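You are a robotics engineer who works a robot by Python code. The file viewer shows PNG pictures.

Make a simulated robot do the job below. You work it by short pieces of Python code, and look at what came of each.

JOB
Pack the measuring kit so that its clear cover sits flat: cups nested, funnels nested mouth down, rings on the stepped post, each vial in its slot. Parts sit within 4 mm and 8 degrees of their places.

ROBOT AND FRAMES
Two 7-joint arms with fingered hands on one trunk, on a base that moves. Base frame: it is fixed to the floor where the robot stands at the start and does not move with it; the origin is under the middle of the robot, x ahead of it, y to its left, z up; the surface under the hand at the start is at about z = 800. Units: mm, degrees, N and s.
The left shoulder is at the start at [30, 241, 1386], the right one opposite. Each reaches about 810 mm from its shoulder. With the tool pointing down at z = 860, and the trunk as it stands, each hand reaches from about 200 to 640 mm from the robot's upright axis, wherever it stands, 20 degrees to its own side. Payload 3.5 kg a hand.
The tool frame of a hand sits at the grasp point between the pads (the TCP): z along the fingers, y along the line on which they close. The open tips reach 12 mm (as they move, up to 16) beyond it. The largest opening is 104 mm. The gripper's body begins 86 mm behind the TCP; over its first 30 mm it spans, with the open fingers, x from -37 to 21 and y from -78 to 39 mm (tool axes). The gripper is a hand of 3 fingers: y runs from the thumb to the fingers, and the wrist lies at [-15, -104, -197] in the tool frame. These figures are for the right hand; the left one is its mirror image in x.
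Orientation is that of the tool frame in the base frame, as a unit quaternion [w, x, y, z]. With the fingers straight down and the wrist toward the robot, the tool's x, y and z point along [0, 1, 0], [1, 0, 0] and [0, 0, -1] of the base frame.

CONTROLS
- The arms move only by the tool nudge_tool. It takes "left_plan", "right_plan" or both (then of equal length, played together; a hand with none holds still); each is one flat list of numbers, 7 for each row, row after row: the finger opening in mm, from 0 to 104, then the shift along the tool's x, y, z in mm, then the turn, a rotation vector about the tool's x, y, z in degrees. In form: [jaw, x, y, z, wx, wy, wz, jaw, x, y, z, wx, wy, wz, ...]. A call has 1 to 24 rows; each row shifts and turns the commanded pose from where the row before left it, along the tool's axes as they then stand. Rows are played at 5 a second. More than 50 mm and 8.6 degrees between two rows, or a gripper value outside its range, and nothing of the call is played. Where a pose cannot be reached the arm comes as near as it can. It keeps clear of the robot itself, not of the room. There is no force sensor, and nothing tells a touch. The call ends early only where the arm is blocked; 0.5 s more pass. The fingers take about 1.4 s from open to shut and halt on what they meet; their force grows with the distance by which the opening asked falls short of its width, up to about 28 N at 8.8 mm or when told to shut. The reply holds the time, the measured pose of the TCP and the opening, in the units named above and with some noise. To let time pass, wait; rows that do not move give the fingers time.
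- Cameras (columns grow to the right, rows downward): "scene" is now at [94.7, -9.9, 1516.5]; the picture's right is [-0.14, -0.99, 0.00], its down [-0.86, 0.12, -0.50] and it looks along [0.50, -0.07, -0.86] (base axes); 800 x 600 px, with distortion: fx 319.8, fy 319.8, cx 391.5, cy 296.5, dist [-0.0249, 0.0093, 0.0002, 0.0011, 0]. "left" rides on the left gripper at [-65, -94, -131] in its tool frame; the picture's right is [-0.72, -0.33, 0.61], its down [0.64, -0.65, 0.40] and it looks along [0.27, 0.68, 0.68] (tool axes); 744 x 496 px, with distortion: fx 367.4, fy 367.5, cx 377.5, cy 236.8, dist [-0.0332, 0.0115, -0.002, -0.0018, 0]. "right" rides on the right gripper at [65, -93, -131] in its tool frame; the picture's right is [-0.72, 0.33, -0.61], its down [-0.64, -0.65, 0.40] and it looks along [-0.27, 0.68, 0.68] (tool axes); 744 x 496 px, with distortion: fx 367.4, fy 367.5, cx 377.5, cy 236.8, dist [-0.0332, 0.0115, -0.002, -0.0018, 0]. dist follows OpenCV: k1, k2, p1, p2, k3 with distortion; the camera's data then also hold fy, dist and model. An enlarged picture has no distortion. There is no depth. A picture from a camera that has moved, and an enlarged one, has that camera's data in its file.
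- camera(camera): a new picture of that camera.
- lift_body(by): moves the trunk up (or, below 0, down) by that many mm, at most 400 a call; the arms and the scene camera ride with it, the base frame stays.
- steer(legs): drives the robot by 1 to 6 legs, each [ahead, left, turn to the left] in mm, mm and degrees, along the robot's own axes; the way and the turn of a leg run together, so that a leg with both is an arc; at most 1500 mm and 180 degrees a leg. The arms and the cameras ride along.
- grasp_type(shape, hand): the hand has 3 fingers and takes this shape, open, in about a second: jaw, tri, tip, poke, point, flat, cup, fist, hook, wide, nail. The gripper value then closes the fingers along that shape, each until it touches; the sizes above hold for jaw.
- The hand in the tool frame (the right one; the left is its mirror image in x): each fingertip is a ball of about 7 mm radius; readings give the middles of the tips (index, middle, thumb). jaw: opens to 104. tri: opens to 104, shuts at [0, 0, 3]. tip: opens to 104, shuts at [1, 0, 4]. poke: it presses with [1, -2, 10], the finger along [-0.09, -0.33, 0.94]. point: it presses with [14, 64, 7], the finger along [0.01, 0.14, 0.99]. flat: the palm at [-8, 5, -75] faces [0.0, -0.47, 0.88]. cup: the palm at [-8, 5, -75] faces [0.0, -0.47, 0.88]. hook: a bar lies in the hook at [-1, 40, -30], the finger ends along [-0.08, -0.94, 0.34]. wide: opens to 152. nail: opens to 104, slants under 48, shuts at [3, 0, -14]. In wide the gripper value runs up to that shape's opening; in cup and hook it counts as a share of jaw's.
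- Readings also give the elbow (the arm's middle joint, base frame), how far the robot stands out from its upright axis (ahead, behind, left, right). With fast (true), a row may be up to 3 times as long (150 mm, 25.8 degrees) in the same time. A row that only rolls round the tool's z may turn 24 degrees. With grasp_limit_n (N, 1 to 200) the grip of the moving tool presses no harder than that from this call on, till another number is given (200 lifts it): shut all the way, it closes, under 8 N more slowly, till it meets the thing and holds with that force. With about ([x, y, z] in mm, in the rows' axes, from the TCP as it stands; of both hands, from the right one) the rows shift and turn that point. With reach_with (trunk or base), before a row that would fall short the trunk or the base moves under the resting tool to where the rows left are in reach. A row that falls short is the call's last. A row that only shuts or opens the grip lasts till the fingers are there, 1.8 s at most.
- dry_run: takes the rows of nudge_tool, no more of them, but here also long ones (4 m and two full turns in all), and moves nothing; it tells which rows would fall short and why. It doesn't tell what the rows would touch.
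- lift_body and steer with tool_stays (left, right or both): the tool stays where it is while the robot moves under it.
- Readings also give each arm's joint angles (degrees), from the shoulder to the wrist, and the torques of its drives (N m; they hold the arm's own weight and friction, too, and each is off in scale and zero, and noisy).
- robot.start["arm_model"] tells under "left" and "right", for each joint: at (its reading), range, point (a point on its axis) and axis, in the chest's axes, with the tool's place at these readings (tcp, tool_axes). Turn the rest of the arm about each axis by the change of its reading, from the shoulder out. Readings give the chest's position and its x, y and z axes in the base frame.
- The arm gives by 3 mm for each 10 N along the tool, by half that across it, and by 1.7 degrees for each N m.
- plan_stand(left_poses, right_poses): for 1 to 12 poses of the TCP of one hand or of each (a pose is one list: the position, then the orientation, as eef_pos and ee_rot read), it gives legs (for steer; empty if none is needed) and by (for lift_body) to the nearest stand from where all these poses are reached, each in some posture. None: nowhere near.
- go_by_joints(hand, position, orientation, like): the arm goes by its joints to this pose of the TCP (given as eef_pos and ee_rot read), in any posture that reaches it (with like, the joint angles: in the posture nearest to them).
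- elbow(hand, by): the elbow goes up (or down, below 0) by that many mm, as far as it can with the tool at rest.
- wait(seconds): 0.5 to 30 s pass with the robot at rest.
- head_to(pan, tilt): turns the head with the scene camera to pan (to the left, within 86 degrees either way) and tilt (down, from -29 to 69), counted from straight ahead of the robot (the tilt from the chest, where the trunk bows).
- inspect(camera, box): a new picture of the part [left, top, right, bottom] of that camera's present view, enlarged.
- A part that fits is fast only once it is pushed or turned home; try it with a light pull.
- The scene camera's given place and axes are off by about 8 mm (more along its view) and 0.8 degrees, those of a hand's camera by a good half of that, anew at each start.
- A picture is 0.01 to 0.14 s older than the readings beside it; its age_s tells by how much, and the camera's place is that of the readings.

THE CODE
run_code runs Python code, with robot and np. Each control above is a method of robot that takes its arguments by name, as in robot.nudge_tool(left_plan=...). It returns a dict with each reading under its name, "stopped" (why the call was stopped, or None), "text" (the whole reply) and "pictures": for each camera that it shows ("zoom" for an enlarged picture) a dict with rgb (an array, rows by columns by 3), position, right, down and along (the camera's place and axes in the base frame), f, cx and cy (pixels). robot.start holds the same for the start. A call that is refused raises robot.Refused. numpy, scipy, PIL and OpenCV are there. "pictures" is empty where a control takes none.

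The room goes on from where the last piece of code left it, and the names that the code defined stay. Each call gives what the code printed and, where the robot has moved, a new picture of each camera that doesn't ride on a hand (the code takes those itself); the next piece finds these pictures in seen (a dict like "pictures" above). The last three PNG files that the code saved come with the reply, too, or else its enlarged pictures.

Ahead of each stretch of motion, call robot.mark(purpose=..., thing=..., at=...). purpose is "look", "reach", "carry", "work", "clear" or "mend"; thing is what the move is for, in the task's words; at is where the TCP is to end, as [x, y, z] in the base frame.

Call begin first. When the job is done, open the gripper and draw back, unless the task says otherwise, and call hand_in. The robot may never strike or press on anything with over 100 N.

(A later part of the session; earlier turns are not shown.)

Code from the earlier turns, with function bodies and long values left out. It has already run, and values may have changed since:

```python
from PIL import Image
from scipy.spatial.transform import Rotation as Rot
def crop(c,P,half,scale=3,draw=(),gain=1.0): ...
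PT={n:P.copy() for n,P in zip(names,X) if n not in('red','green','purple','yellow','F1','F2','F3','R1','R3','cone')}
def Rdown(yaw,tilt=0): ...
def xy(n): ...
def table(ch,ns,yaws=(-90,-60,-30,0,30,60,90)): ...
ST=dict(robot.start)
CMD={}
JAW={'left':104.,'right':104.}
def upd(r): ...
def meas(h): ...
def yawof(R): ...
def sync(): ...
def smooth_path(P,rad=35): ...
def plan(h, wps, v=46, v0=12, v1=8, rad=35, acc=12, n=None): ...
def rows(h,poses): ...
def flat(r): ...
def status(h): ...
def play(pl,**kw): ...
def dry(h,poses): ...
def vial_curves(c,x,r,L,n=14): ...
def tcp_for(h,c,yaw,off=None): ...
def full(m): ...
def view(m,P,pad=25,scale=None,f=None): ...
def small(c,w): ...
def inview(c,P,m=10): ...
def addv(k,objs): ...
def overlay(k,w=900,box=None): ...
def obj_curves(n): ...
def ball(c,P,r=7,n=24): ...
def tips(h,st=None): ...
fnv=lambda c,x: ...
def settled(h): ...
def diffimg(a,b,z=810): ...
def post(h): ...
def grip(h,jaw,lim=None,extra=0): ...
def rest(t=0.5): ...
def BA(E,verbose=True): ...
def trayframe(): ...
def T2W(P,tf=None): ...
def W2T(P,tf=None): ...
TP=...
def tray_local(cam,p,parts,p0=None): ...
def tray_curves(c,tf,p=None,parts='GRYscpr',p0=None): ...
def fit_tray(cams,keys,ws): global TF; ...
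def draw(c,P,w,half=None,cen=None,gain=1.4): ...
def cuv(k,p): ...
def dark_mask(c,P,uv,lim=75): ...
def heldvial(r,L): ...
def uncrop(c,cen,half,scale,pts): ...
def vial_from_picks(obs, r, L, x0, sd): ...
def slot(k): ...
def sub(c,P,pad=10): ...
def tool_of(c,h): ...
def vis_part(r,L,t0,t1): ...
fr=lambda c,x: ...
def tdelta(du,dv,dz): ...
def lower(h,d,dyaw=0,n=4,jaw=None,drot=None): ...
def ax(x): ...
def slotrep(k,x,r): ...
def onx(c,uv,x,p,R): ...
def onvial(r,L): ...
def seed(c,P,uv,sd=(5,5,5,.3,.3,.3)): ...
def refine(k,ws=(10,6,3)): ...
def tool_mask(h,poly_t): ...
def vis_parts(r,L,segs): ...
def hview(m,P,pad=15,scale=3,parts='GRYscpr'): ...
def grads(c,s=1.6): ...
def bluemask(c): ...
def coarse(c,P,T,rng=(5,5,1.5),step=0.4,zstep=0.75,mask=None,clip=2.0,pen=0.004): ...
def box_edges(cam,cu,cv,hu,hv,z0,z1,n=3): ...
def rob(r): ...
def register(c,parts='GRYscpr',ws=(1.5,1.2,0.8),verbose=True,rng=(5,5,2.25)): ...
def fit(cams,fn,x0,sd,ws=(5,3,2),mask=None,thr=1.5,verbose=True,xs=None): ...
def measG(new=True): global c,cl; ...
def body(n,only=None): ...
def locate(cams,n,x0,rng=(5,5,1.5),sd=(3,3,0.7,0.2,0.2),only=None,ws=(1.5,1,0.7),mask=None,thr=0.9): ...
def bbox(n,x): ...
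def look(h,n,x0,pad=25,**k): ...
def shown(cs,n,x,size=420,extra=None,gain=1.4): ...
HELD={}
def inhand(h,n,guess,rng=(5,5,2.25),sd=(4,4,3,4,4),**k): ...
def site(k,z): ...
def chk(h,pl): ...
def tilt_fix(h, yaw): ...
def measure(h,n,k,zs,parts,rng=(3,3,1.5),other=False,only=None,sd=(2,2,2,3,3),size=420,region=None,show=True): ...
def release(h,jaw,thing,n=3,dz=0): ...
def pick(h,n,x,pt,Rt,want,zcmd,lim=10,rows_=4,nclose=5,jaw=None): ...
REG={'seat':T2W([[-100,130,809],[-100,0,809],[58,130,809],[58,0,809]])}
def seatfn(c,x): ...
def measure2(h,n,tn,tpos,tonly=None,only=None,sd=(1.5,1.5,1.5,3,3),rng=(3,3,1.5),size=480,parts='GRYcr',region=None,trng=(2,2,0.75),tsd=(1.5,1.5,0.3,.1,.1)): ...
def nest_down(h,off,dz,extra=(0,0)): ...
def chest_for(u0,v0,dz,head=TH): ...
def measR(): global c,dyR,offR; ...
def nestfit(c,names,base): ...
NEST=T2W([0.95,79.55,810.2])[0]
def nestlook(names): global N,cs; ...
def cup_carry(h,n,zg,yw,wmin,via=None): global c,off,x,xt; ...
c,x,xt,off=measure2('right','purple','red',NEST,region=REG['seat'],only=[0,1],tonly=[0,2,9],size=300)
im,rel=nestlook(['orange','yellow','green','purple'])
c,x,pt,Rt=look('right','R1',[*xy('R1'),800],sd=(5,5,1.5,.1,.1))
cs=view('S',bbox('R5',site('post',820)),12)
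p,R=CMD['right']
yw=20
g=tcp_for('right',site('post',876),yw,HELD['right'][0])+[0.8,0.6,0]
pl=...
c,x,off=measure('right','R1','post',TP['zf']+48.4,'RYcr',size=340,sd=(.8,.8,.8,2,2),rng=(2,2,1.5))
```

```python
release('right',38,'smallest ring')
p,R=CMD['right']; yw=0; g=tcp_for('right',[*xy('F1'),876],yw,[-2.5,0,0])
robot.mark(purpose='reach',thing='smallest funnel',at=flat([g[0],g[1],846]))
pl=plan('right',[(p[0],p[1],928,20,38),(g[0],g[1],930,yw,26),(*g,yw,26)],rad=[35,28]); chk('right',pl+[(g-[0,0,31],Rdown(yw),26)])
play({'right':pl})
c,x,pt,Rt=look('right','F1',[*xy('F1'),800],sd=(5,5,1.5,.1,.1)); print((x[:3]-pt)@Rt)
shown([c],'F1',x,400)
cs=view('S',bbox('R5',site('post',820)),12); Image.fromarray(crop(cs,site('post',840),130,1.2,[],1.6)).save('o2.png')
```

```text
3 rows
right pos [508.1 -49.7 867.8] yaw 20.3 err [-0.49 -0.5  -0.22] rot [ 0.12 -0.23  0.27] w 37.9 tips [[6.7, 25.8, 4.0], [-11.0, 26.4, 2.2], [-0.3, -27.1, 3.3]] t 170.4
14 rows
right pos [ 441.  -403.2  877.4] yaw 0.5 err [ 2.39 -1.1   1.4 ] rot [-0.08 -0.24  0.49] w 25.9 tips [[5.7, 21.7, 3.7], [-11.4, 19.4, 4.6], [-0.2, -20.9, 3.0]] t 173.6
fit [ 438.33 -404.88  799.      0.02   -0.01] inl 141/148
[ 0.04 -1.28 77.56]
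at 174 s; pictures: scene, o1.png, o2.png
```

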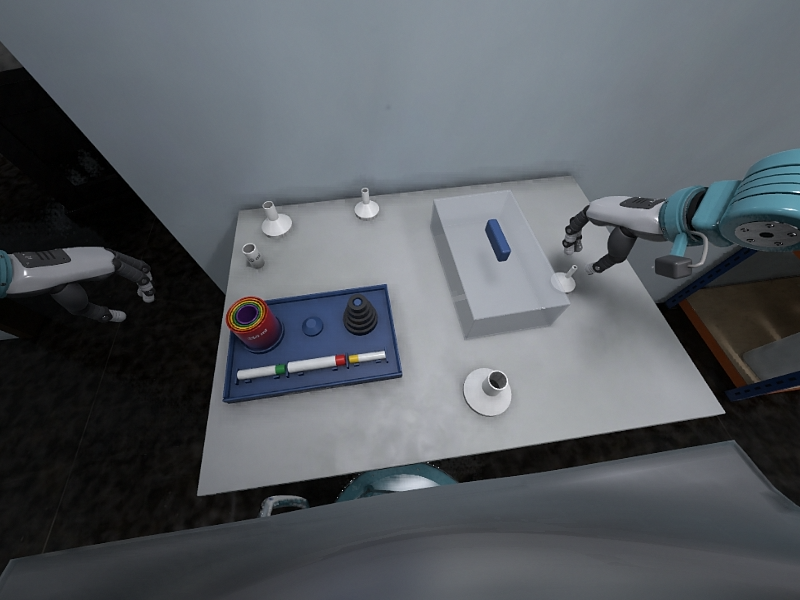

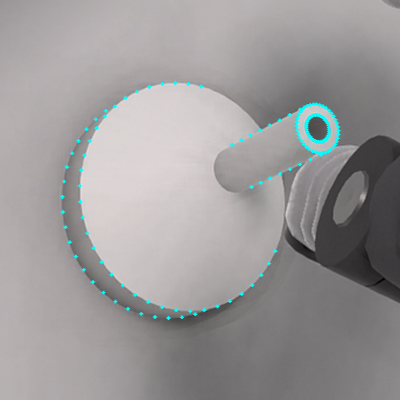

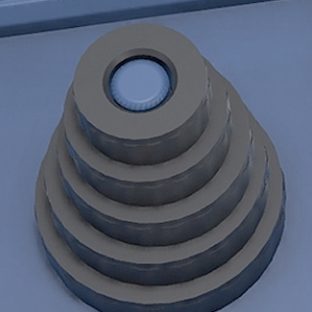

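```python
pick('right','F1',x,pt,Rt,[-2.2,0.3],841.5,lim=7,nclose=6,jaw=22)
rest(); status('right')
c,x=inhand('right','F1',[-2.5,0,43],sd=(3,3,1.5,5,5),rng=(6,6,1.5)); shown([c],'F1',x,500)
```

```text
4 rows
right pos [ 440.  -401.9  841.9] yaw 0.3 err [ 2.45 -1.9   0.4 ] rot [ 0.   -0.16  0.32] w 23.5 tips [[6.0, 18.0, 4.4], [-11.1, 17.7, 4.1], [-0.2, -18.9, 2.7]] t 174.7
6 rows
right pos [ 440.2 -401.8  842.4] yaw 0.3 err [ 2.65 -1.8   0.9 ] rot [ 0.   -0.16  0.32] w 2.3 tips [[4.8, 4.0, 2.2], [-11.1, 4.7, 3.4], [1.3, -9.7, 1.5]] t 176.9
right pos [ 440.2 -401.8  842.4] yaw 0.3 err [ 2.65 -1.8   0.9 ] rot [ 0.   -0.16  0.32] w 2.1 tips [[4.8, 4.0, 2.2], [-11.1, 4.7, 3.4], [1.3, -9.7, 1.5]] t 177.4
fit [ 436.88 -405.26  799.71    1.06    2.46] inl 99/115
in hand [-2.23 -1.42 42.92] axis [ -1.14   2.74 -57.22]
at 177 s; pictures: scene, o1.png
```

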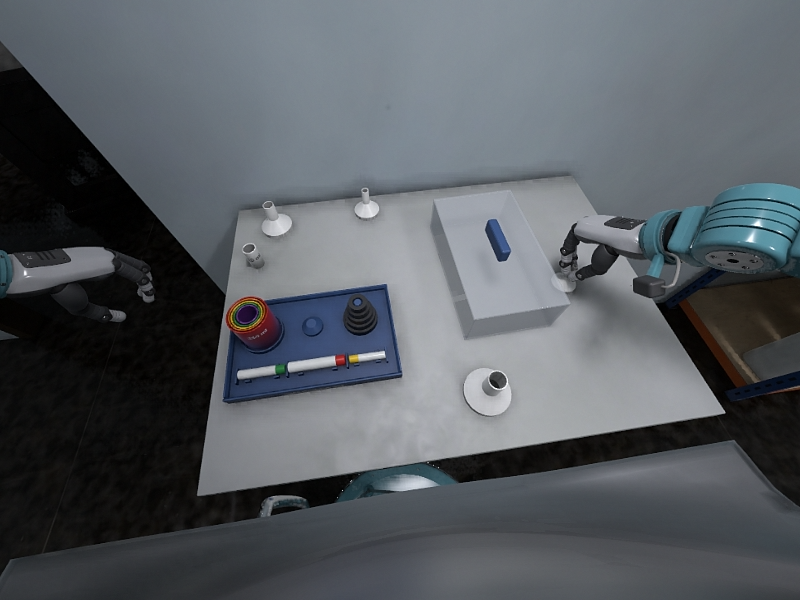

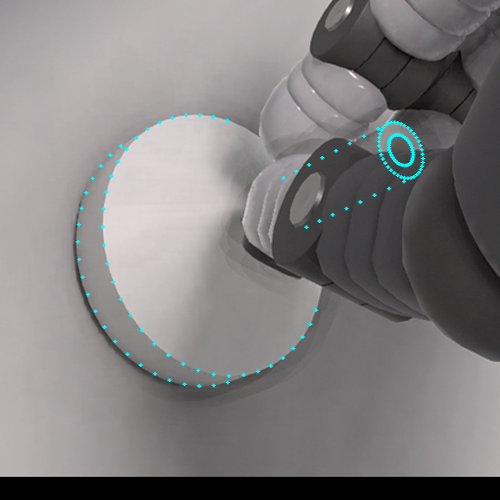

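```python
p,R=CMD['right']
robot.mark(purpose='carry',thing='smallest funnel',at=flat(site('cone',853)))
play({'right':[(p+[0,0,z],R,0) for z in (5,13,21)]})
c,x=inhand('right','F1',HELD['right'][0],sd=(3,3,2,5,5),rng=(5,5,3),only=[2,3]); shown([c],'F1',x,360)
```

```text
3 rows
right pos [ 439.3 -400.3  863.2] yaw 0.3 err [ 1.75 -0.3   0.7 ] rot [-0.08 -0.24  0.32] w 2.1 tips [[4.8, 4.0, 2.2], [-11.1, 4.7, 3.4], [1.3, -9.7, 1.5]] t 178.3
fit [ 437.29 -403.21  820.84    1.7     3.61] inl 46/55
in hand [-1.88 -2.18 42.52] axis [ -1.8    3.89 -57.14]
at 178 s; pictures: scene, o1.png
```

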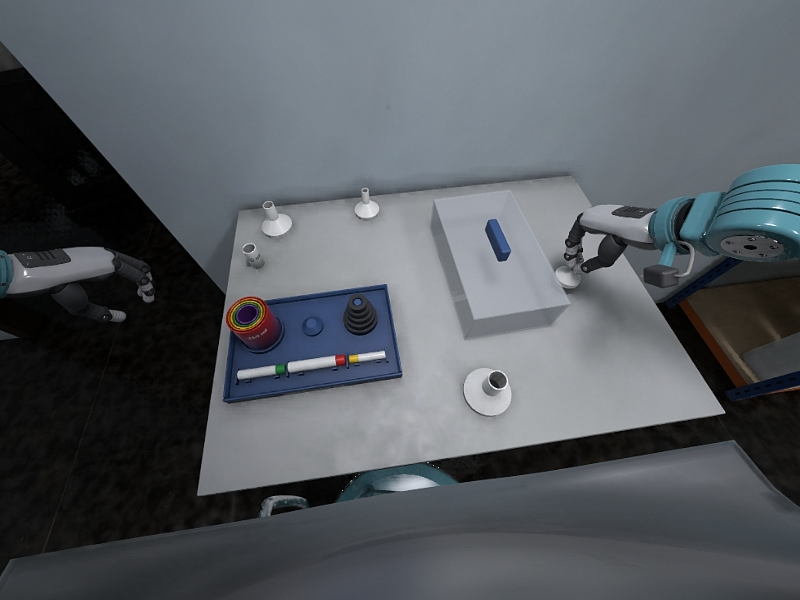

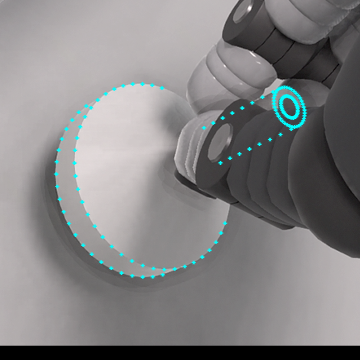

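```python
_plan0=plan
def plan(h,wps,Rend=None,**k):
    ps=_plan0(h,wps,**k)
    if Rend is None: return ps
    rv=Rot.from_matrix(ps[-1][1].T@Rend).as_rotvec(); N=len(ps)
    return [(p,R@Rot.from_rotvec(rv*min(1,(i+1)/(0.7*N))).as_matrix(),j) for i,(p,R,j) in enumerate(ps)]
REG['cone']=T2W([[-100,70,809],[-100,-70,809],[58,70,809],[58,-70,809]])
p,R=CMD['right']; yw=18; Re=tilt_fix('right',yw); g=site('cone',830)-Re@HELD['right'][0]+[0.8,0.6,0]
robot.mark(purpose='carry',thing='smallest funnel',at=flat(g-[0,0,20]))
pl=plan('right',[(p[0],p[1],960,0,0),(g[0]-25,g[1]-130,958,14,0),(g[0],g[1],940,yw,0),(*g,yw,0)],Rend=Re,rad=[30,50,28],v=40,v0=9); chk('right',pl)
play({'right':pl})
c,x,off=measure('right','F1','cone',TP['zf'],'GRYcr',size=480,sd=(2,2,1.5,4,4),rng=(4,4,2.25),only=[2,3],region=REG['cone'])
```

```text
18 rows
right pos [528.2  27.3 870.9] yaw 18.4 err [ 2.13 -0.68 -1.59] rot [ 0.15 -0.32  0.33] w 0.0 tips [[5.2, 0.9, 2.0], [-10.8, 3.0, 4.1], [2.3, -4.6, 2.0]] t 182.4
reg R [-1.37 -0.74 -0.68  0.14 -0.   -0.23] coarse [ 0.6  -1.4   0.75] inl 96/116
fit [531.58  28.16 830.53   2.33  -0.42] inl 48/56
tool err [-0.55 -0.63  0.24] in hand [ 0.13  2.87 42.55] OFF [ 3.56  4.68 21.21] tilt [ 2.33 -0.42]
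at 182 s; pictures: scene, o1.png
```

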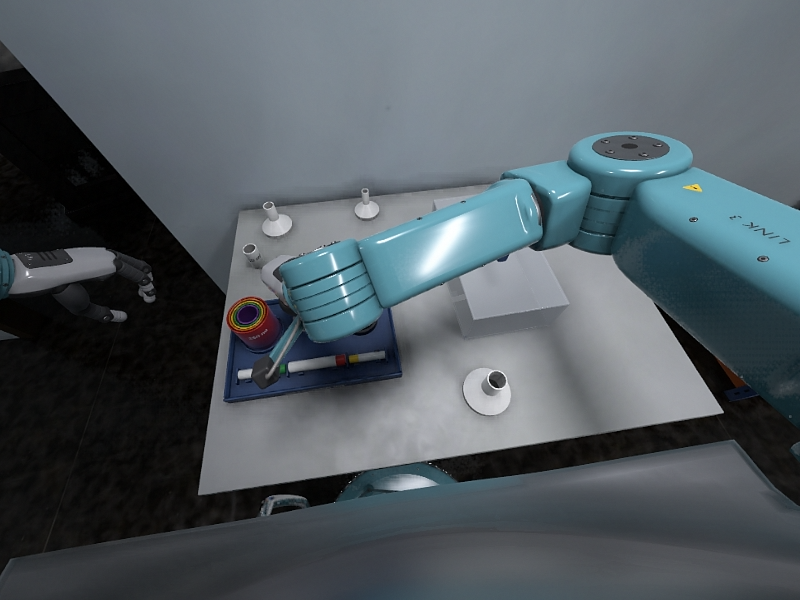

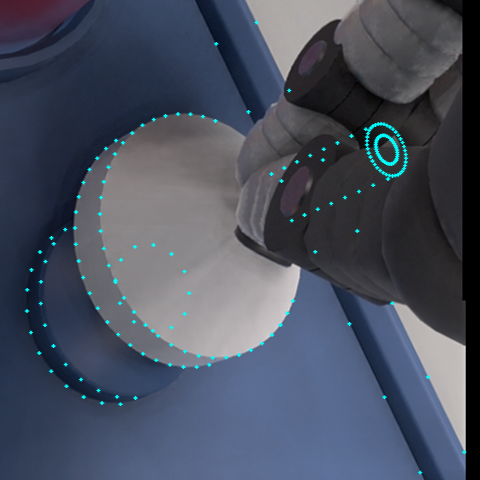

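```python
lower('right',tdelta(-3.7,-4.6,-19.8),0,5)
c,x,off=measure('right','F1','cone',TP['zf'],'GRYr',size=420,sd=(2,2,1.5,4,4),rng=(4,4,2.25),only=[2,3],region=REG['cone'])
```

```text
5 rows
right pos [523.5  23.7 853. ] yaw 18.4 err [ 2.18 -0.78  0.31] rot [ 0.15 -0.32  0.33] w 0.0 tips [[5.7, -0.1, 3.7], [-11.1, 0.2, 3.5], [0.0, -2.8, 1.9]] t 183.9
reg R [-0.95 -1.6   0.05  0.05 -0.14 -0.19] coarse [-0.6  -1.8  -0.75] inl 91/105
fit [526.84  26.16 811.91   3.03   1.76] inl 45/56
tool err [-0.63 -0.63  0.99] in hand [ 1.59  3.46 42.11] OFF [-0.51  1.53  2.6 ] tilt [3.03 1.76]
at 184 s; pictures: scene, o1.png
```

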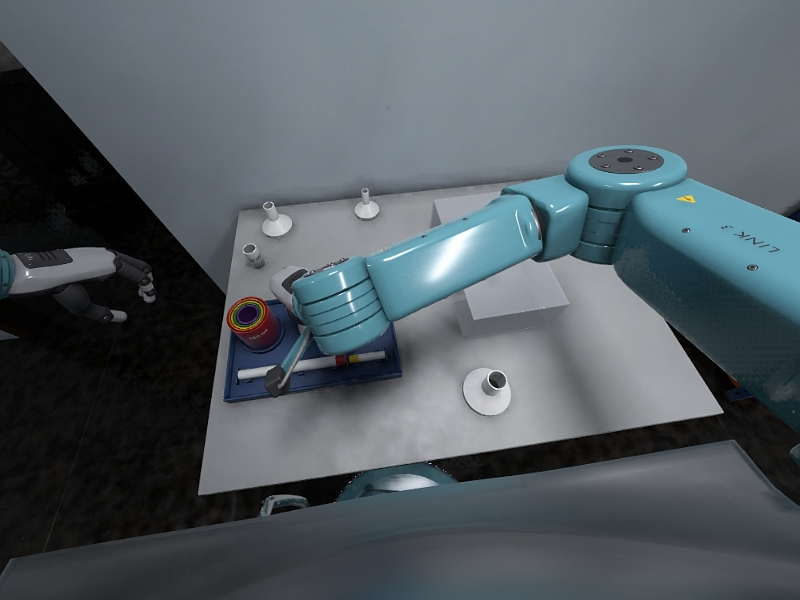

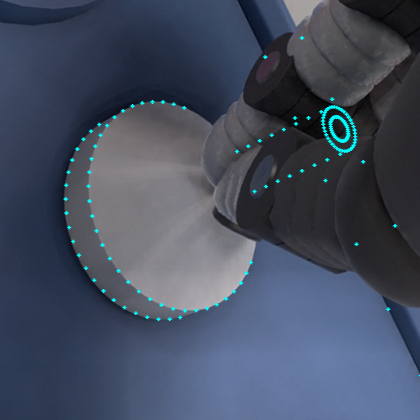

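```python
p,R=CMD['right']
robot.mark(purpose='clear',thing='smallest funnel',at=flat(p+[0,0,-4]))
q=p+tdelta(0.3,-0.8,-3.0)
play({'right':[(q,R,0),(q+[0,0,-1],R,4),(q+[0,0,-2],R,7),(q+[0,0,-2],R,7)]})
def funlook(h,n,x0,size=460,only=[2,3],sd=(3,3,1.5,8,8),parts='GRYr'):
    c=hview(h[0].upper(),np.vstack([REG['cone'],bbox(n,x0)]),5,3,parts); d=sub(c,bbox(n,x0),14); x=locate([d],n,x0,rng=(4,4,2.25),sd=sd,only=only,ws=(3,2,1,0.7))
    print(n,'OFF',W2T(x[:3])[0]-W2T(site('cone',810))[0],'tilt',x[3:5]); shown([d],n,x,size); return x
xf=funlook('right','F1',site('cone',810))
```

```text
4 rows
right pos [522.2  23.8 848.6] yaw 18.4 err [0.79 0.17 0.91] rot [ 0.25 -0.38  0.34] w 9.9 tips [[6.1, 10.8, 4.2], [-11.3, 13.2, 3.4], [0.5, -11.1, 2.3]] t 185.2
reg R [-0.63 -0.75 -0.46  0.1  -0.13 -0.26] coarse [-0.2 -1.   0. ] inl 93/105
fit [529.83  25.52 812.17   0.53  -0.94] inl 28/43
F1 OFF [2.55 1.68 2.17] tilt [ 0.53 -0.94]
at 185 s; pictures: scene, o1.png
```

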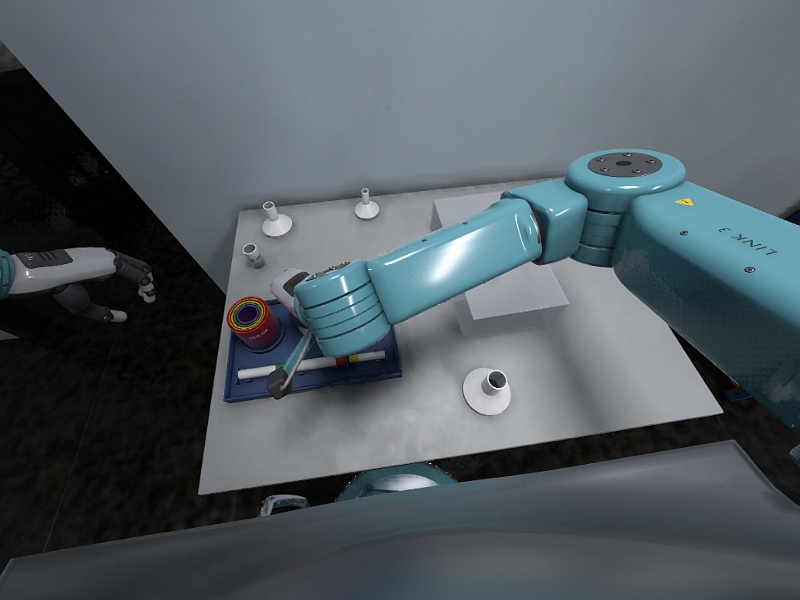

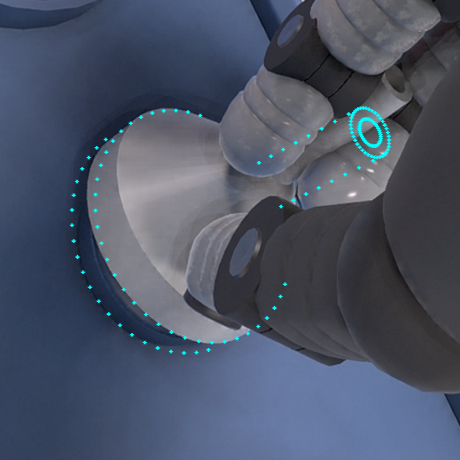

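```python
c=hview('R',np.vstack([REG['cone'],bbox('F1',site('cone',815))]),5,3,'GRYr'); d=sub(c,bbox('F1',site('cone',812)),25); pt,Rt=tool_of(c,'right')
best=None
for tl in (8,12,16,20):
    rv=tl*np.array([-np.sin(np.radians(18)),np.cos(np.radians(18))]); x0=np.r_[site('cone',810+21*np.sin(np.radians(tl)))+Rt@[0,3,0],rv]
    fn_=body('F1',[0,1,2,3]); P,T=fn_(d,x0); dd,sc=coarse(d,P,T,rng=(5,5,3)); xs=x0.copy(); xs[:3]+=dd
    xx=fit([d],fn_,x0,[4,4,3,8,8],ws=(4,3,2,1,.7),thr=0.9,xs=xs); P,T=fn_(d,xx); sc=coarse(d,P,T,rng=(0,0,0))[1]
    if best is None or sc>best[0]: best=(sc,xx)
xf=best[1]; a=Rot.from_rotvec(np.radians([xf[3],xf[4],0])).as_matrix()[:,2]
print('base tool',(xf[:3]-pt)@Rt,'top tool',(xf[:3]+a*51.5-pt)@Rt,'tray',W2T(xf[:3]),ST['right_fingertips'])
shown([d],'F1',xf,640)
```

```text
reg R [-0.6  -0.74 -0.41  0.1  -0.12 -0.25] coarse [-0.2 -1.   0. ] inl 92/103
fit [529.09  25.63 814.91  -1.18  12.66] inl 73/114
fit [529.44  25.31 814.97  -3.35  11.2 ] inl 94/121
fit [529.44  25.31 814.97  -3.35  11.21] inl 94/121
fit [529.42  25.23 814.93  -3.41  11.34] inl 91/116
base tool [-1.05  6.87 35.32] top tool [ -2.7   21.29 -14.09] tray [[  2.23   1.3  814.93]] [[6.1, 10.8, 4.2], [-11.3, 13.2, 3.4], [0.5, -11.1, 2.3]]
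at 185 s; pictures: o1.png
```

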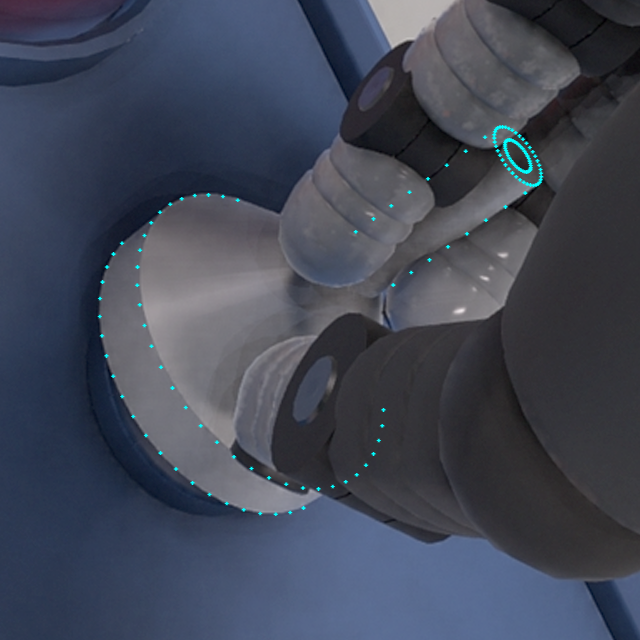

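```python
p,R=CMD['right']; dy=-Rdown(18)[:,1]
robot.mark(purpose='mend',thing='smallest funnel',at=flat(p+dy*8))
play({'right':[(p+dy*s,R,7) for s in (3,6,8)]})
c=hview('R',np.vstack([REG['cone'],bbox('F1',site('cone',815))]),5,3,'GRYr'); d=sub(c,bbox('F1',site('cone',812)),25); pt,Rt=tool_of(c,'right')
def funfit(d,n,tls,only=[0,1,2,3],dirv=18):
    best=None
    for tl in tls:
        rv=tl*np.array([-np.sin(np.radians(dirv)),np.cos(np.radians(dirv))]); x0=np.r_[site('cone',812),rv]
        fn_=body(n,only); P,T=fn_(d,x0); dd,sc=coarse(d,P,T,rng=(5,5,3)); xs=x0.copy(); xs[:3]+=dd
        xx=fit([d],fn_,x0,[4,4,3,8,8],ws=(4,3,2,1,.7),thr=0.9,xs=xs,verbose=False); P,T=fn_(d,xx); sc=coarse(d,P,T,rng=(0,0,0))[1]
        if best is None or sc>best[0]: best=(sc,xx)
    x=best[1]; print(n,'OFF',W2T(x[:3])[0]-W2T(site('cone',810))[0],'tilt',x[3:5],'score',best[0]); return x
xf=funfit(d,'F1',(0,4,8,12)); shown([d],'F1',xf,420)
```

```text
3 rows
right pos [514.4  20.  848. ] yaw 18.2 err [ 0.6  -1.16  0.31] rot [-0.18 -0.21  0.16] w 6.0 tips [[6.4, 11.3, 4.7], [-10.6, 11.6, 3.5], [0.5, -11.1, 2.3]] t 186.3
reg R [-1.41 -0.27 -1.02  0.12 -0.12 -0.21] coarse [ 1. -1.  0.] inl 95/107
F1 OFF [ 0.26 -0.22  1.59] tilt [0.87 1.94] score 95.8146608102274
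at 186 s; pictures: scene, o1.png
```

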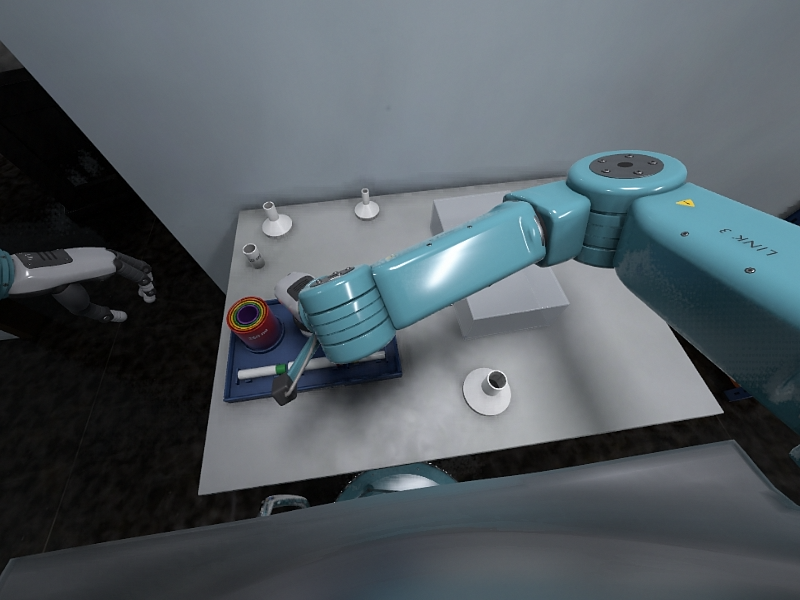

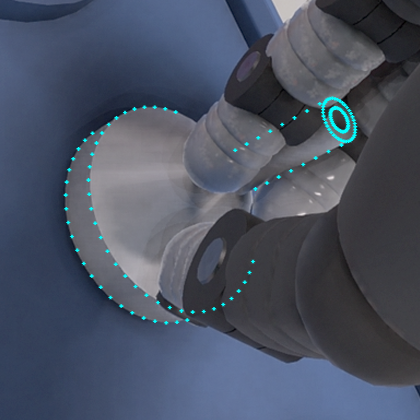

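```python
r=upd(robot.grasp_type(shape='tip',hand='right')); JAW['right']=104.; print(r['stopped']); status('right')
c=hview('R',np.vstack([REG['cone'],bbox('F1',site('cone',815))]),5,3,'GRYr'); d=sub(c,bbox('F1',site('cone',812)),45)
xf=funfit(d,'F1',(0,6)); shown([d],'F1',xf,360); Image.fromarray(small(full('R'),560)).save('o2.png')
```

```text
None
right pos [513.9  19.6 847.9] yaw 18.2 err [ 0.1  -1.56  0.21] rot [-0.18 -0.21  0.16] w 92.2 tips [[0.6, 58.0, 1.1], [-8.9, -4.1, -44.4], [0.5, -57.1, 1.8]] t 187.2
reg R [-1.24 -1.41 -1.94  0.09 -0.17 -0.23] coarse [ 1.   -1.8  -0.75] inl 94/108
F1 OFF [-0.89  0.99  0.1 ] tilt [ 0.16 -0.04] score 124.07602583390366
at 194 s; pictures: scene, o1.png, o2.png
```

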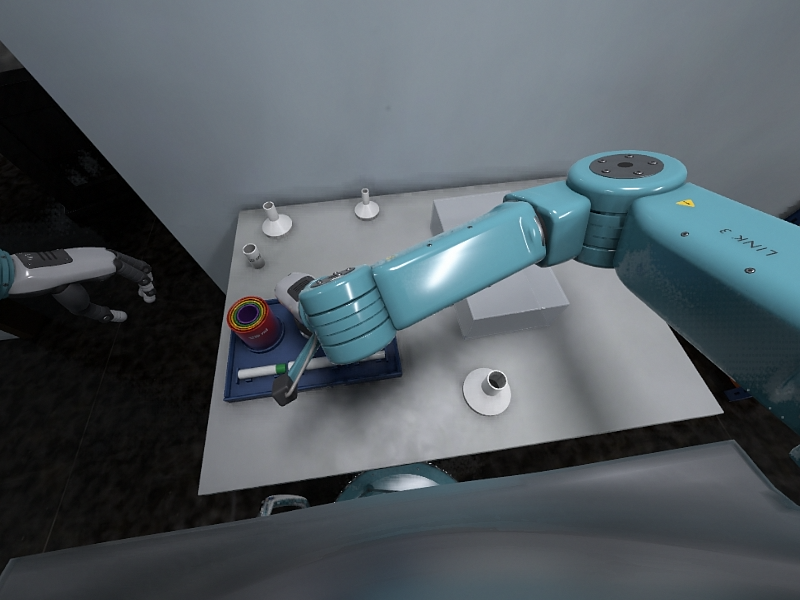

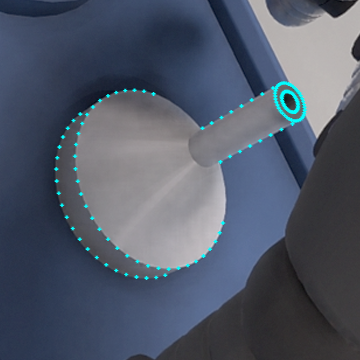

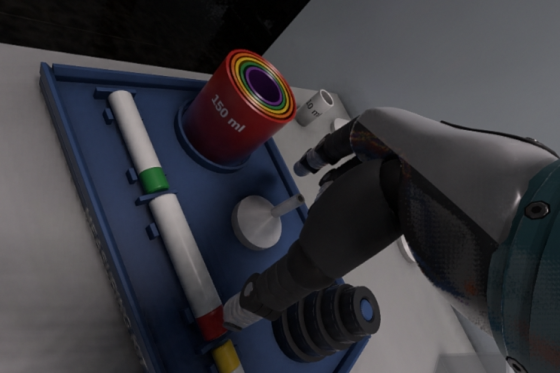

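```python
F1pos=xf[:3].copy()
p,R=CMD['right']
robot.mark(purpose='clear',thing='smallest funnel',at=flat([p[0],p[1],915]))
pl=plan('right',[(p[0],p[1],915,yawof(R),104)]); play({'right':pl})
r=upd(robot.grasp_type(shape='jaw',hand='right'))
p,R=CMD['right']; yw=47; g=tcp_for('right',[*xy('F2'),882],yw,[-2.5,0,0])
robot.mark(purpose='reach',thing='second funnel',at=flat([g[0],g[1],846]))
pl=plan('right',[(610,-70,918,40,50),(690,-135,915,47,30),(g[0],g[1],905,yw,28),(*g,yw,28)],rad=[50,30,18],v=36); chk('right',pl+[(g-[0,0,37],Rdown(yw),28)])
play({'right':pl})
c,x,pt,Rt=look('right','F2',[*xy('F2'),800],sd=(5,5,1.5,.1,.1)); print((x[:3]-pt)@Rt)
shown([c],'F2',x,340)
```

```text
5 rows
right pos [515.1  19.1 915.1] yaw 18.3 err [ 1.3  -2.06  0.1 ] rot [ 0.12 -0.23  0.24] w 91.7 tips [[1.2, 59.5, 2.6], [-8.2, -2.7, -46.5], [-0.9, -58.8, 2.1]] t 196.3
12 rows
right pos [ 743.9 -151.1  882. ] yaw 47.3 err [ 0.4  -0.83  0.  ] rot [-0.04 -0.11  0.29] w 28.4 tips [[5.4, 21.4, 3.2], [-10.6, 21.1, 4.3], [0.1, -23.0, 3.5]] t 201.2
fit [ 744.86 -151.45  800.21   -0.01    0.06] inl 132/148
[-1.17  0.43 82.76]
at 201 s; pictures: scene, o1.png
```

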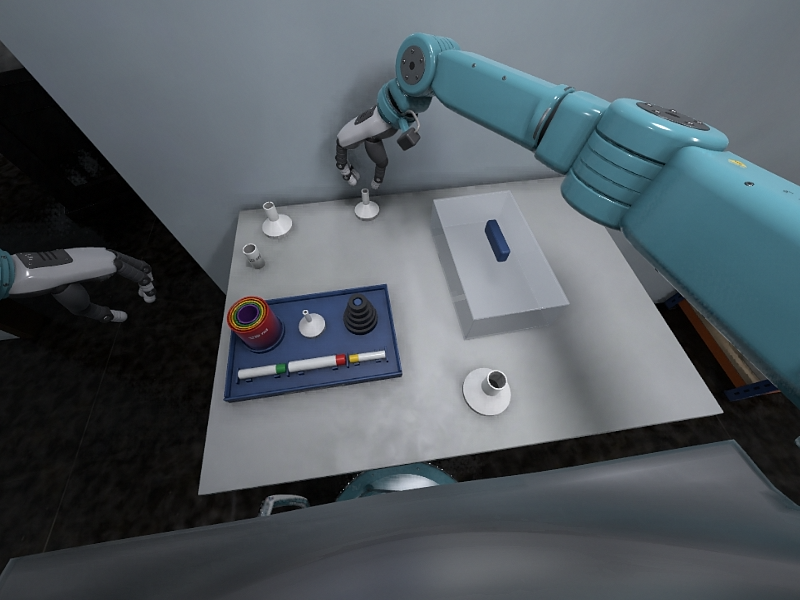

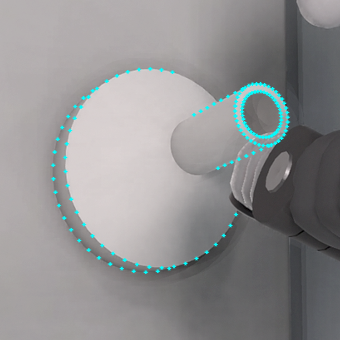

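```python
def pickw(h,x,pt,Rt,want,zcmd,w,lim=7,nclose=6):
    d=(x[:3]-Rt@np.array([*want,0],float))-pt; d[2]=zcmd-CMD[h][0][2]
    lower(h,d,0,4); p,R=CMD[h]; play({h:[(p,R,w)]*nclose},grasp_limit_n=lim)
pickw('right',x,pt,Rt,[-2.4,0.0],846,2)
c,x=inhand('right','F2',[-2.5,0,47],sd=(3,3,1.5,5,5),rng=(6,6,1.5),only=[2,3]); shown([c],'F2',x,400)
```

```text
4 rows
right pos [ 744.  -148.4  846.5] yaw 47.3 err [0.99 0.71 0.5 ] rot [0.   0.   0.29] w 28.4 tips [[5.4, 21.4, 3.2], [-10.6, 21.1, 4.3], [0.1, -23.0, 3.5]] t 202.2
6 rows
right pos [ 744.1 -148.6  847. ] yaw 47.3 err [1.09 0.51 1.  ] rot [-0.04 -0.11  0.29] w 6.3 tips [[5.4, 7.7, 4.2], [-10.7, 8.8, 3.9], [1.2, -12.6, 3.4]] t 204.6
fit [ 745.05 -151.26  799.67   -0.29    1.18] inl 44/55
in hand [-2.62 -1.69 47.7 ] axis [ -0.73   1.08 -57.29]
at 205 s; pictures: scene, o1.png
```

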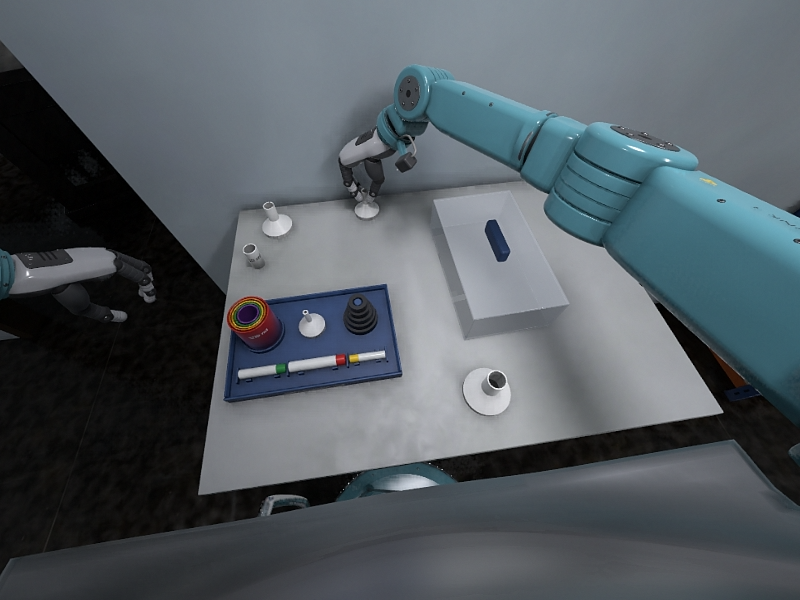

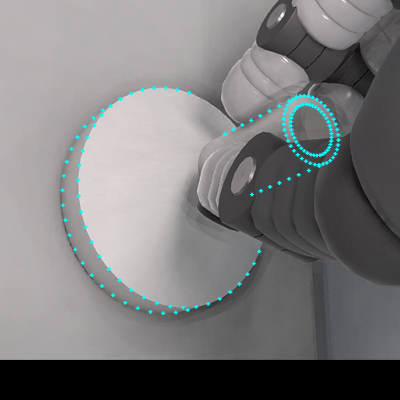

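```python
def fun_carry(h,n,tn,tpos,yw,w,via,zb=840):
    global c,x,xt,off
    p,R=CMD[h]; Re=tilt_fix(h,yw); g=np.r_[tpos[:2],zb]-Re@HELD[h][0]+([0.8,0.6,0] if h=='right' else [0,0,0])
    robot.mark(purpose='carry',thing={'F2':'second funnel','F3':'third funnel','F4':'largest funnel'}[n],at=flat(g-[0,0,zb-810]))
    zt=HELD[h][0][2]+888
    pl=plan(h,[(p[0],p[1],zt,yawof(R),w)]+[(a,b,zt,y_,w) for a,b,y_ in via]+[(g[0],g[1],zt,yw,w),(*g,yw,w)],Rend=Re,rad=[35]+[50]*len(via)+[16],v=40,v0=9); chk(h,pl)
    play({h:pl})
    c,x,xt,off=measure2(h,n,tn,tpos,region=REG['cone'],only=[2,3],tonly=[2,3],sd=(2,2,1.5,3,3),rng=(4,4,1.5),parts='GRYr',trng=(1.2,1.2,0.75),tsd=(1,1,.3,.1,.1))
fun_carry('right','F2','F1',F1pos,25,2,[(670,-90,45)])
```

```text
14 rows
right pos [528.1  28.1 887.7] yaw 25.2 err [ 1.61 -1.5   0.02] rot [ 0.01 -0.09  0.16] w 5.0 tips [[6.3, 6.4, 3.7], [-10.7, 8.8, 3.9], [1.6, -11.9, 3.2]] t 207.9
reg R [-1.53 -2.4  -0.18  0.06 -0.17 -0.27] coarse [-0.2 -3.   0. ] inl 89/109
fit [524.42  26.04 842.04  -0.17   2.12] inl 53/55
fit [526.35  25.65 810.18   0.02   0.04] inl 38/43
tool err [-1.65 -0.57  1.78] in hand [-1.97 -2.64 47.41] target [ -0.85   0.92 810.18] OFF [-1.97 -0.13 31.86] tilt [-0.17  2.12]
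at 208 s; pictures: scene, o1.png
```

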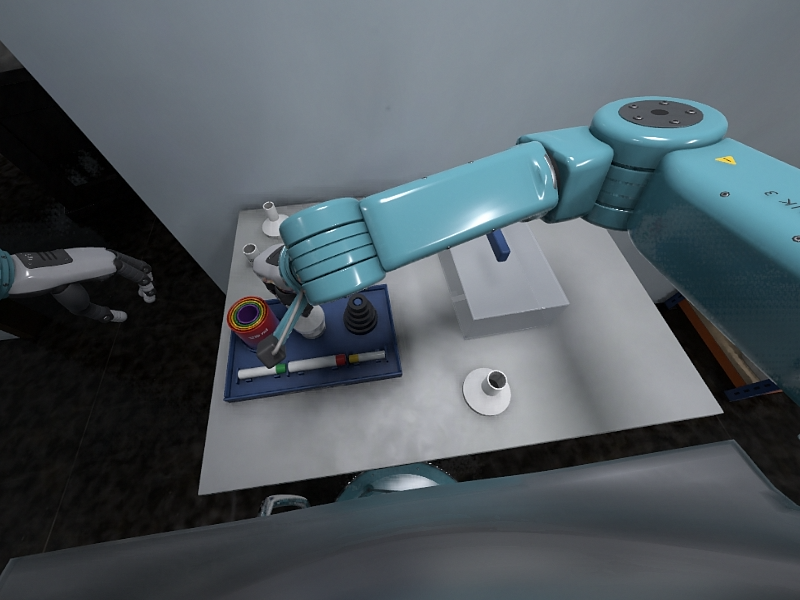

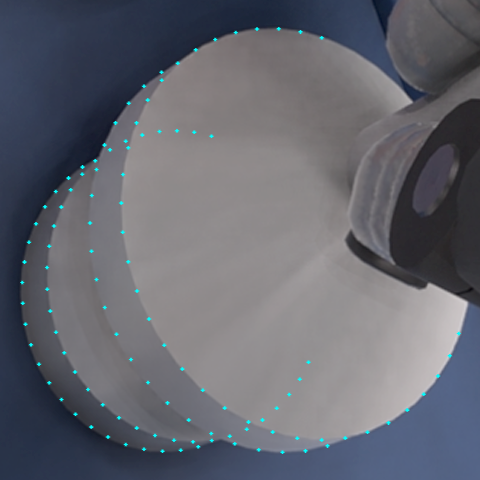

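```python
lower('right',tdelta(0.3,-0.3,-30.6),0,6)
c,x,off=measure('right','F2','cone',810,'GRYr',size=340,sd=(2,2,1.5,4,4),rng=(3,3,2.25),only=[2,3],region=REG['cone'])
```

```text
6 rows
right pos [527.1  29.3 857.3] yaw 25.2 err [0.4  0.07 0.22] rot [ 0.01 -0.09  0.16] w 5.0 tips [[6.3, 6.4, 3.7], [-10.7, 8.8, 3.9], [1.6, -11.9, 3.2]] t 209.4
reg R [-1.2   0.13 -0.43  0.08 -0.1  -0.21] coarse [ 1.  -0.6  0. ] inl 82/91
fit [524.92  26.22 810.64  -0.29   1.87] inl 47/56
tool err [-1.53 -0.01  1.09] in hand [-2.09 -2.52 47.51] OFF [-2.38  1.1   0.64] tilt [-0.29  1.87]
at 209 s; pictures: scene, o1.png
```

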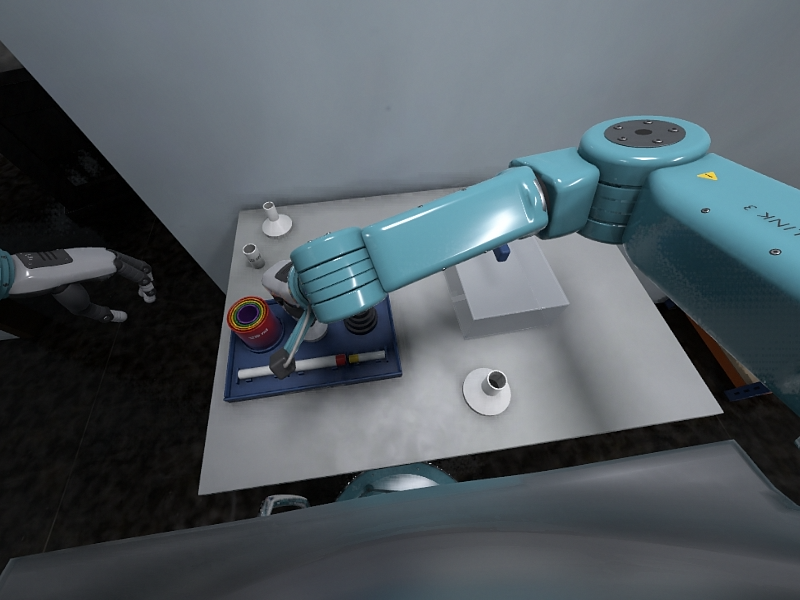

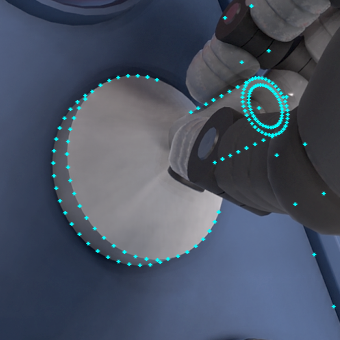

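```python
p,R=CMD['right']; q=p+tdelta(1.9,-0.9,0)
play({'right':[(q,R,2),(q,R,2)]})
release('right',28,'second funnel')
CV=np.mean([PT[k] for k in('cFL','cFR','cNL','cNR')],0); d_=PT['cFL']+PT['cFR']-PT['cNL']-PT['cNR']; CVyaw=np.degrees(np.arctan2(d_[1],d_[0])); print(CV,CVyaw,np.linalg.norm(d_)/2,np.linalg.norm(PT['cFL']-PT['cFR']+PT['cNL']-PT['cNR'])/2)
p,R=CMD['right']; g=tcp_for('right',[CV[0],CV[1],945],CVyaw+90)
plr=plan('right',[(p[0],p[1],935,25,28),(g[0],g[1],955,CVyaw+90,36),(*g,CVyaw+90,36)],rad=[22,20]); chk('right',plr)
p,R=CMD['left']; ywl=-50; gl=tcp_for('left',[*xy('white'),872],ywl); print(p,yawof(R),gl)
pll=plan('left',[(p[0],p[1],yawof(R),30)[:2]+(890,yawof(R),30),(gl[0],gl[1],895,ywl,40),(*gl,ywl,40)],rad=[20,20],v=30)
print(dry('left',pll+[(gl-[0,0,30],Rdown(ywl),40)]))
```

```text
2 rows
right pos [529.5  27.7 855.4] yaw 25.2 err [ 1.19 -0.18 -1.68] rot [ 0.01 -0.09  0.16] w 5.0 tips [[6.3, 6.4, 3.7], [-10.7, 8.8, 3.9], [1.6, -11.9, 3.2]] t 209.8
3 rows
right pos [529.5  27.7 855.2] yaw 25.2 err [ 1.19 -0.18 -1.88] rot [ 0.01 -0.09  0.16] w 26.0 tips [[7.4, 20.2, 4.0], [-10.9, 20.4, 4.0], [0.8, -22.0, 2.9]] t 211.6
[ 515.97 -293.38  873.62] -13.521960991336698 245.467460176951 145.32076463033295
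[640.4 264.4 870.1] -59.871135971903534 [699.34  82.26 872.  ]
every row is in reach
left fingertips at the last pose, as now bent (base frame): [[708.0, 62.0, 838.0], [722.0, 72.0, 838.0], [685.0, 99.0, 839.0]]
at 212 s; pictures: scene
```

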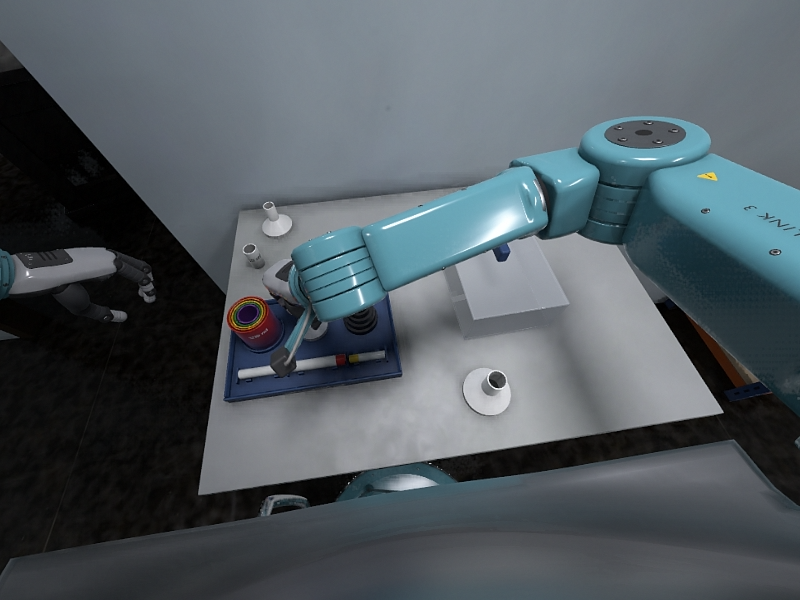

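```python
robot.mark(purpose='reach',thing='white cup',at=flat([gl[0],gl[1],842]))
n0=max(0,len(plr)-len(pll)); p,R=CMD['left']
play({'right':plr,'left':[(p,R,JAW['left'])]*n0+pll})
c,x,pt,Rt=look('left','white',[*xy('white'),800],sd=(5,5,1.5,.1,.1)); print((x[:3]-pt)@Rt,pt-CMD['left'][0])
shown([c],'white',x,300)
def stacklook(n):
    cs=view('S',np.vstack([REG['cone'],bbox(n,site('cone',810))]),3); register(cs,'GRYr'); d=sub(cs,bbox(n,site('cone',810)),4)
    x=locate([d],n,site('cone',810),rng=(4,4,0.75),sd=(3,3,.5,1,1)); print(n,'OFF',W2T(x[:3])[0]-W2T(site('cone',810))[0],x[3:5])
    return x,crop(d,site('cone',835),130,1.3,[body(n,[0,2])(d,x)[0][::2]],1.2)
xF,im=stacklook('F2'); Image.fromarray(im).save('o2.png')
```

```text
13 rows
right pos [ 514.8 -294.4  944.7] yaw 76.7 err [ 1.26 -1.6  -0.3 ] rot [0.14 0.21 0.2 ] w 34.4 tips [[6.6, 24.3, 4.0], [-11.1, 24.3, 4.0], [0.2, -25.5, 2.9]] t 214.6
left pos [698.7  82.5 872.7] yaw -50.1 err [-0.64  0.24  0.7 ] rot [-0.07 -0.15 -0.12] w 39.0 tips [[-5.7, 26.6, 4.1], [11.6, 26.9, 3.9], [-0.3, -27.6, 3.0]] t 214.6
fit [701.59  84.07 798.19   0.03   0.06] inl 96/108
[ 4.12 -1.09 73.05] [-0.24 -1.37 -0.74]
reg S [-0.11  1.84 -0.43  0.04 -0.05 -0.28] coarse [ 1.  -1.   1.5] inl 154/219
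fit [527.2   25.38 810.18   0.18   0.07] inl 139/148
F2 OFF [0.04 0.88 0.18] [0.18 0.07]
at 215 s; pictures: scene, o1.png, o2.png
```

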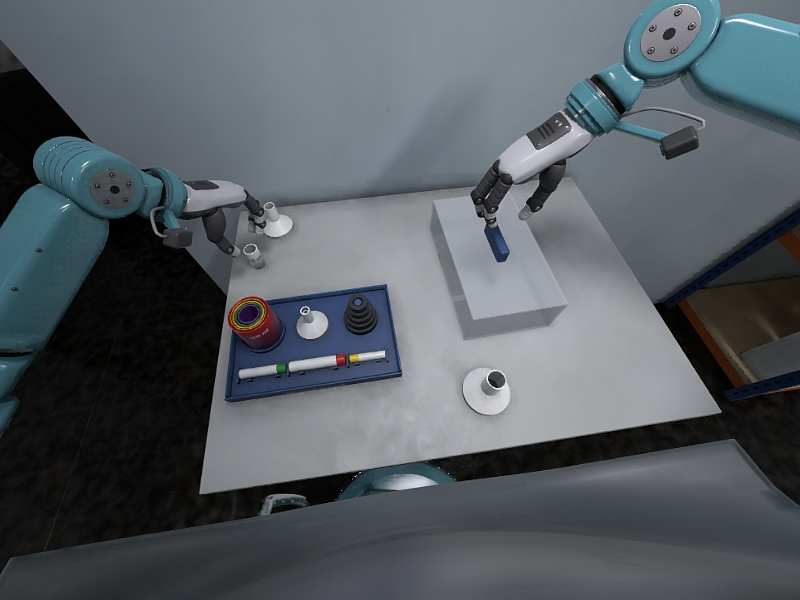

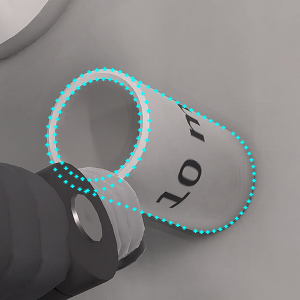

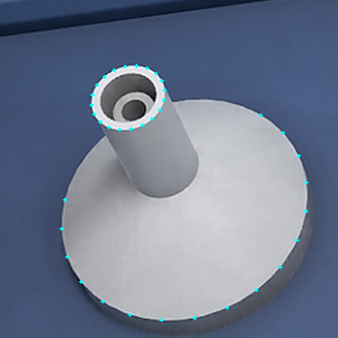

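```python
cup_carry('left','white',842,-65,11)
```

```text
4 rows
left pos [699.8  83.3 840.5] yaw -50.1 err [-0.43 -0.16 -1.5 ] rot [-0.07 -0.15 -0.12] w 39.0 tips [[-5.7, 26.6, 4.1], [11.6, 26.9, 3.9], [-0.3, -27.6, 3.0]] t 215.8
5 rows
left pos [699.8  83.3 840.6] yaw -50.1 err [-0.43 -0.16 -1.4 ] rot [-0.07 -0.15 -0.12] w 16.4 tips [[-6.1, 14.3, 3.4], [11.7, 15.1, 4.1], [-0.3, -17.1, 3.1]] t 217.9
fit [701.72  86.51 800.96   1.38  -0.06] inl 81/87
in hand [ 4.19 -0.83 42.39] axis [ -0.97   1.15 -57.28]
10 rows
left pos [545.2  97.  924.5] yaw -64.9 err [ 0.47 -1.1   0.61] rot [ 0.02 -0.11  0.07] w 15.2 tips [[-6.1, 14.3, 3.4], [11.8, 15.2, 4.0], [-0.3, -17.1, 3.1]] t 220.4
reg L [ 1.23  0.43 -1.87 -0.2  -0.24 -0.22] coarse [ 2.6  -1.   -0.75] inl 109/130
fit [546.19  99.69 882.19   1.14   0.19] inl 88/96
fit [548.74 102.39 810.6    0.13  -0.01] inl 109/112
tool err [-2.21 -0.79  1.15] in hand [ 4.27 -0.61 42.86] target [  1.16  80.83 810.6 ] OFF [-1.78 -3.26 71.59] tilt [1.14 0.19]
rel to inner [-1.89 -2.69 71.59]
at 220 s; pictures: scene, o1.png
```

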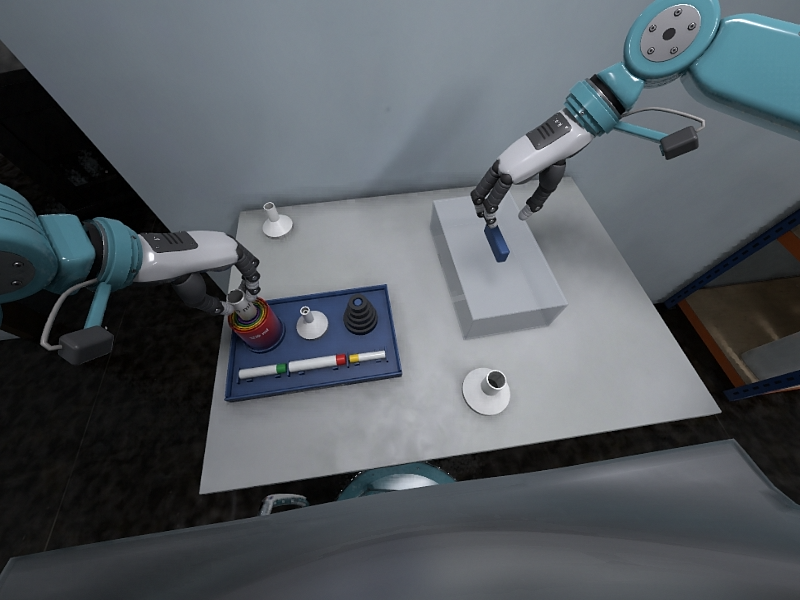

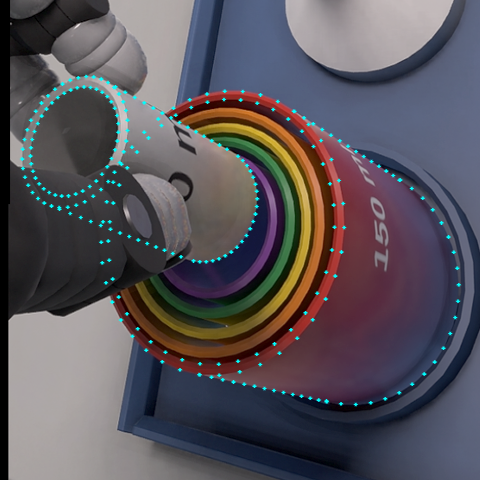

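```python
lower('left',tdelta(1.9,2.7,-3.2),0,2)
c,x,xt,off=measure2('left','white','red',NEST,region=REG['seat'],size=360); off=off-[rel[0],rel[1],0]; print('rel to inner',off)
```

```text
2 rows
left pos [547.6 101.1 920.6] yaw -65.0 err [ 0.34  0.87 -0.09] rot [ 0.02 -0.11 -0.04] w 15.2 tips [[-6.1, 14.3, 3.4], [11.8, 15.2, 4.0], [-0.3, -17.1, 3.1]] t 221.2
reg L [ 0.22  0.45 -1.85 -0.08 -0.23 -0.21] coarse [ 1.8 -1.8 -1.5] inl 81/101
fit [548.91 102.38 878.02   1.18   0.2 ] inl 88/96
fit [548.81 102.44 810.5    0.12   0.01] inl 110/114
tool err [-2.09 -0.19  0.26] in hand [ 4.29 -0.53 42.94] target [  1.21  80.9  810.5 ] OFF [ 0.11 -0.04 67.52] tilt [1.18 0.2 ]
rel to inner [-0.01  0.53 67.52]
at 221 s; pictures: scene, o1.png
```

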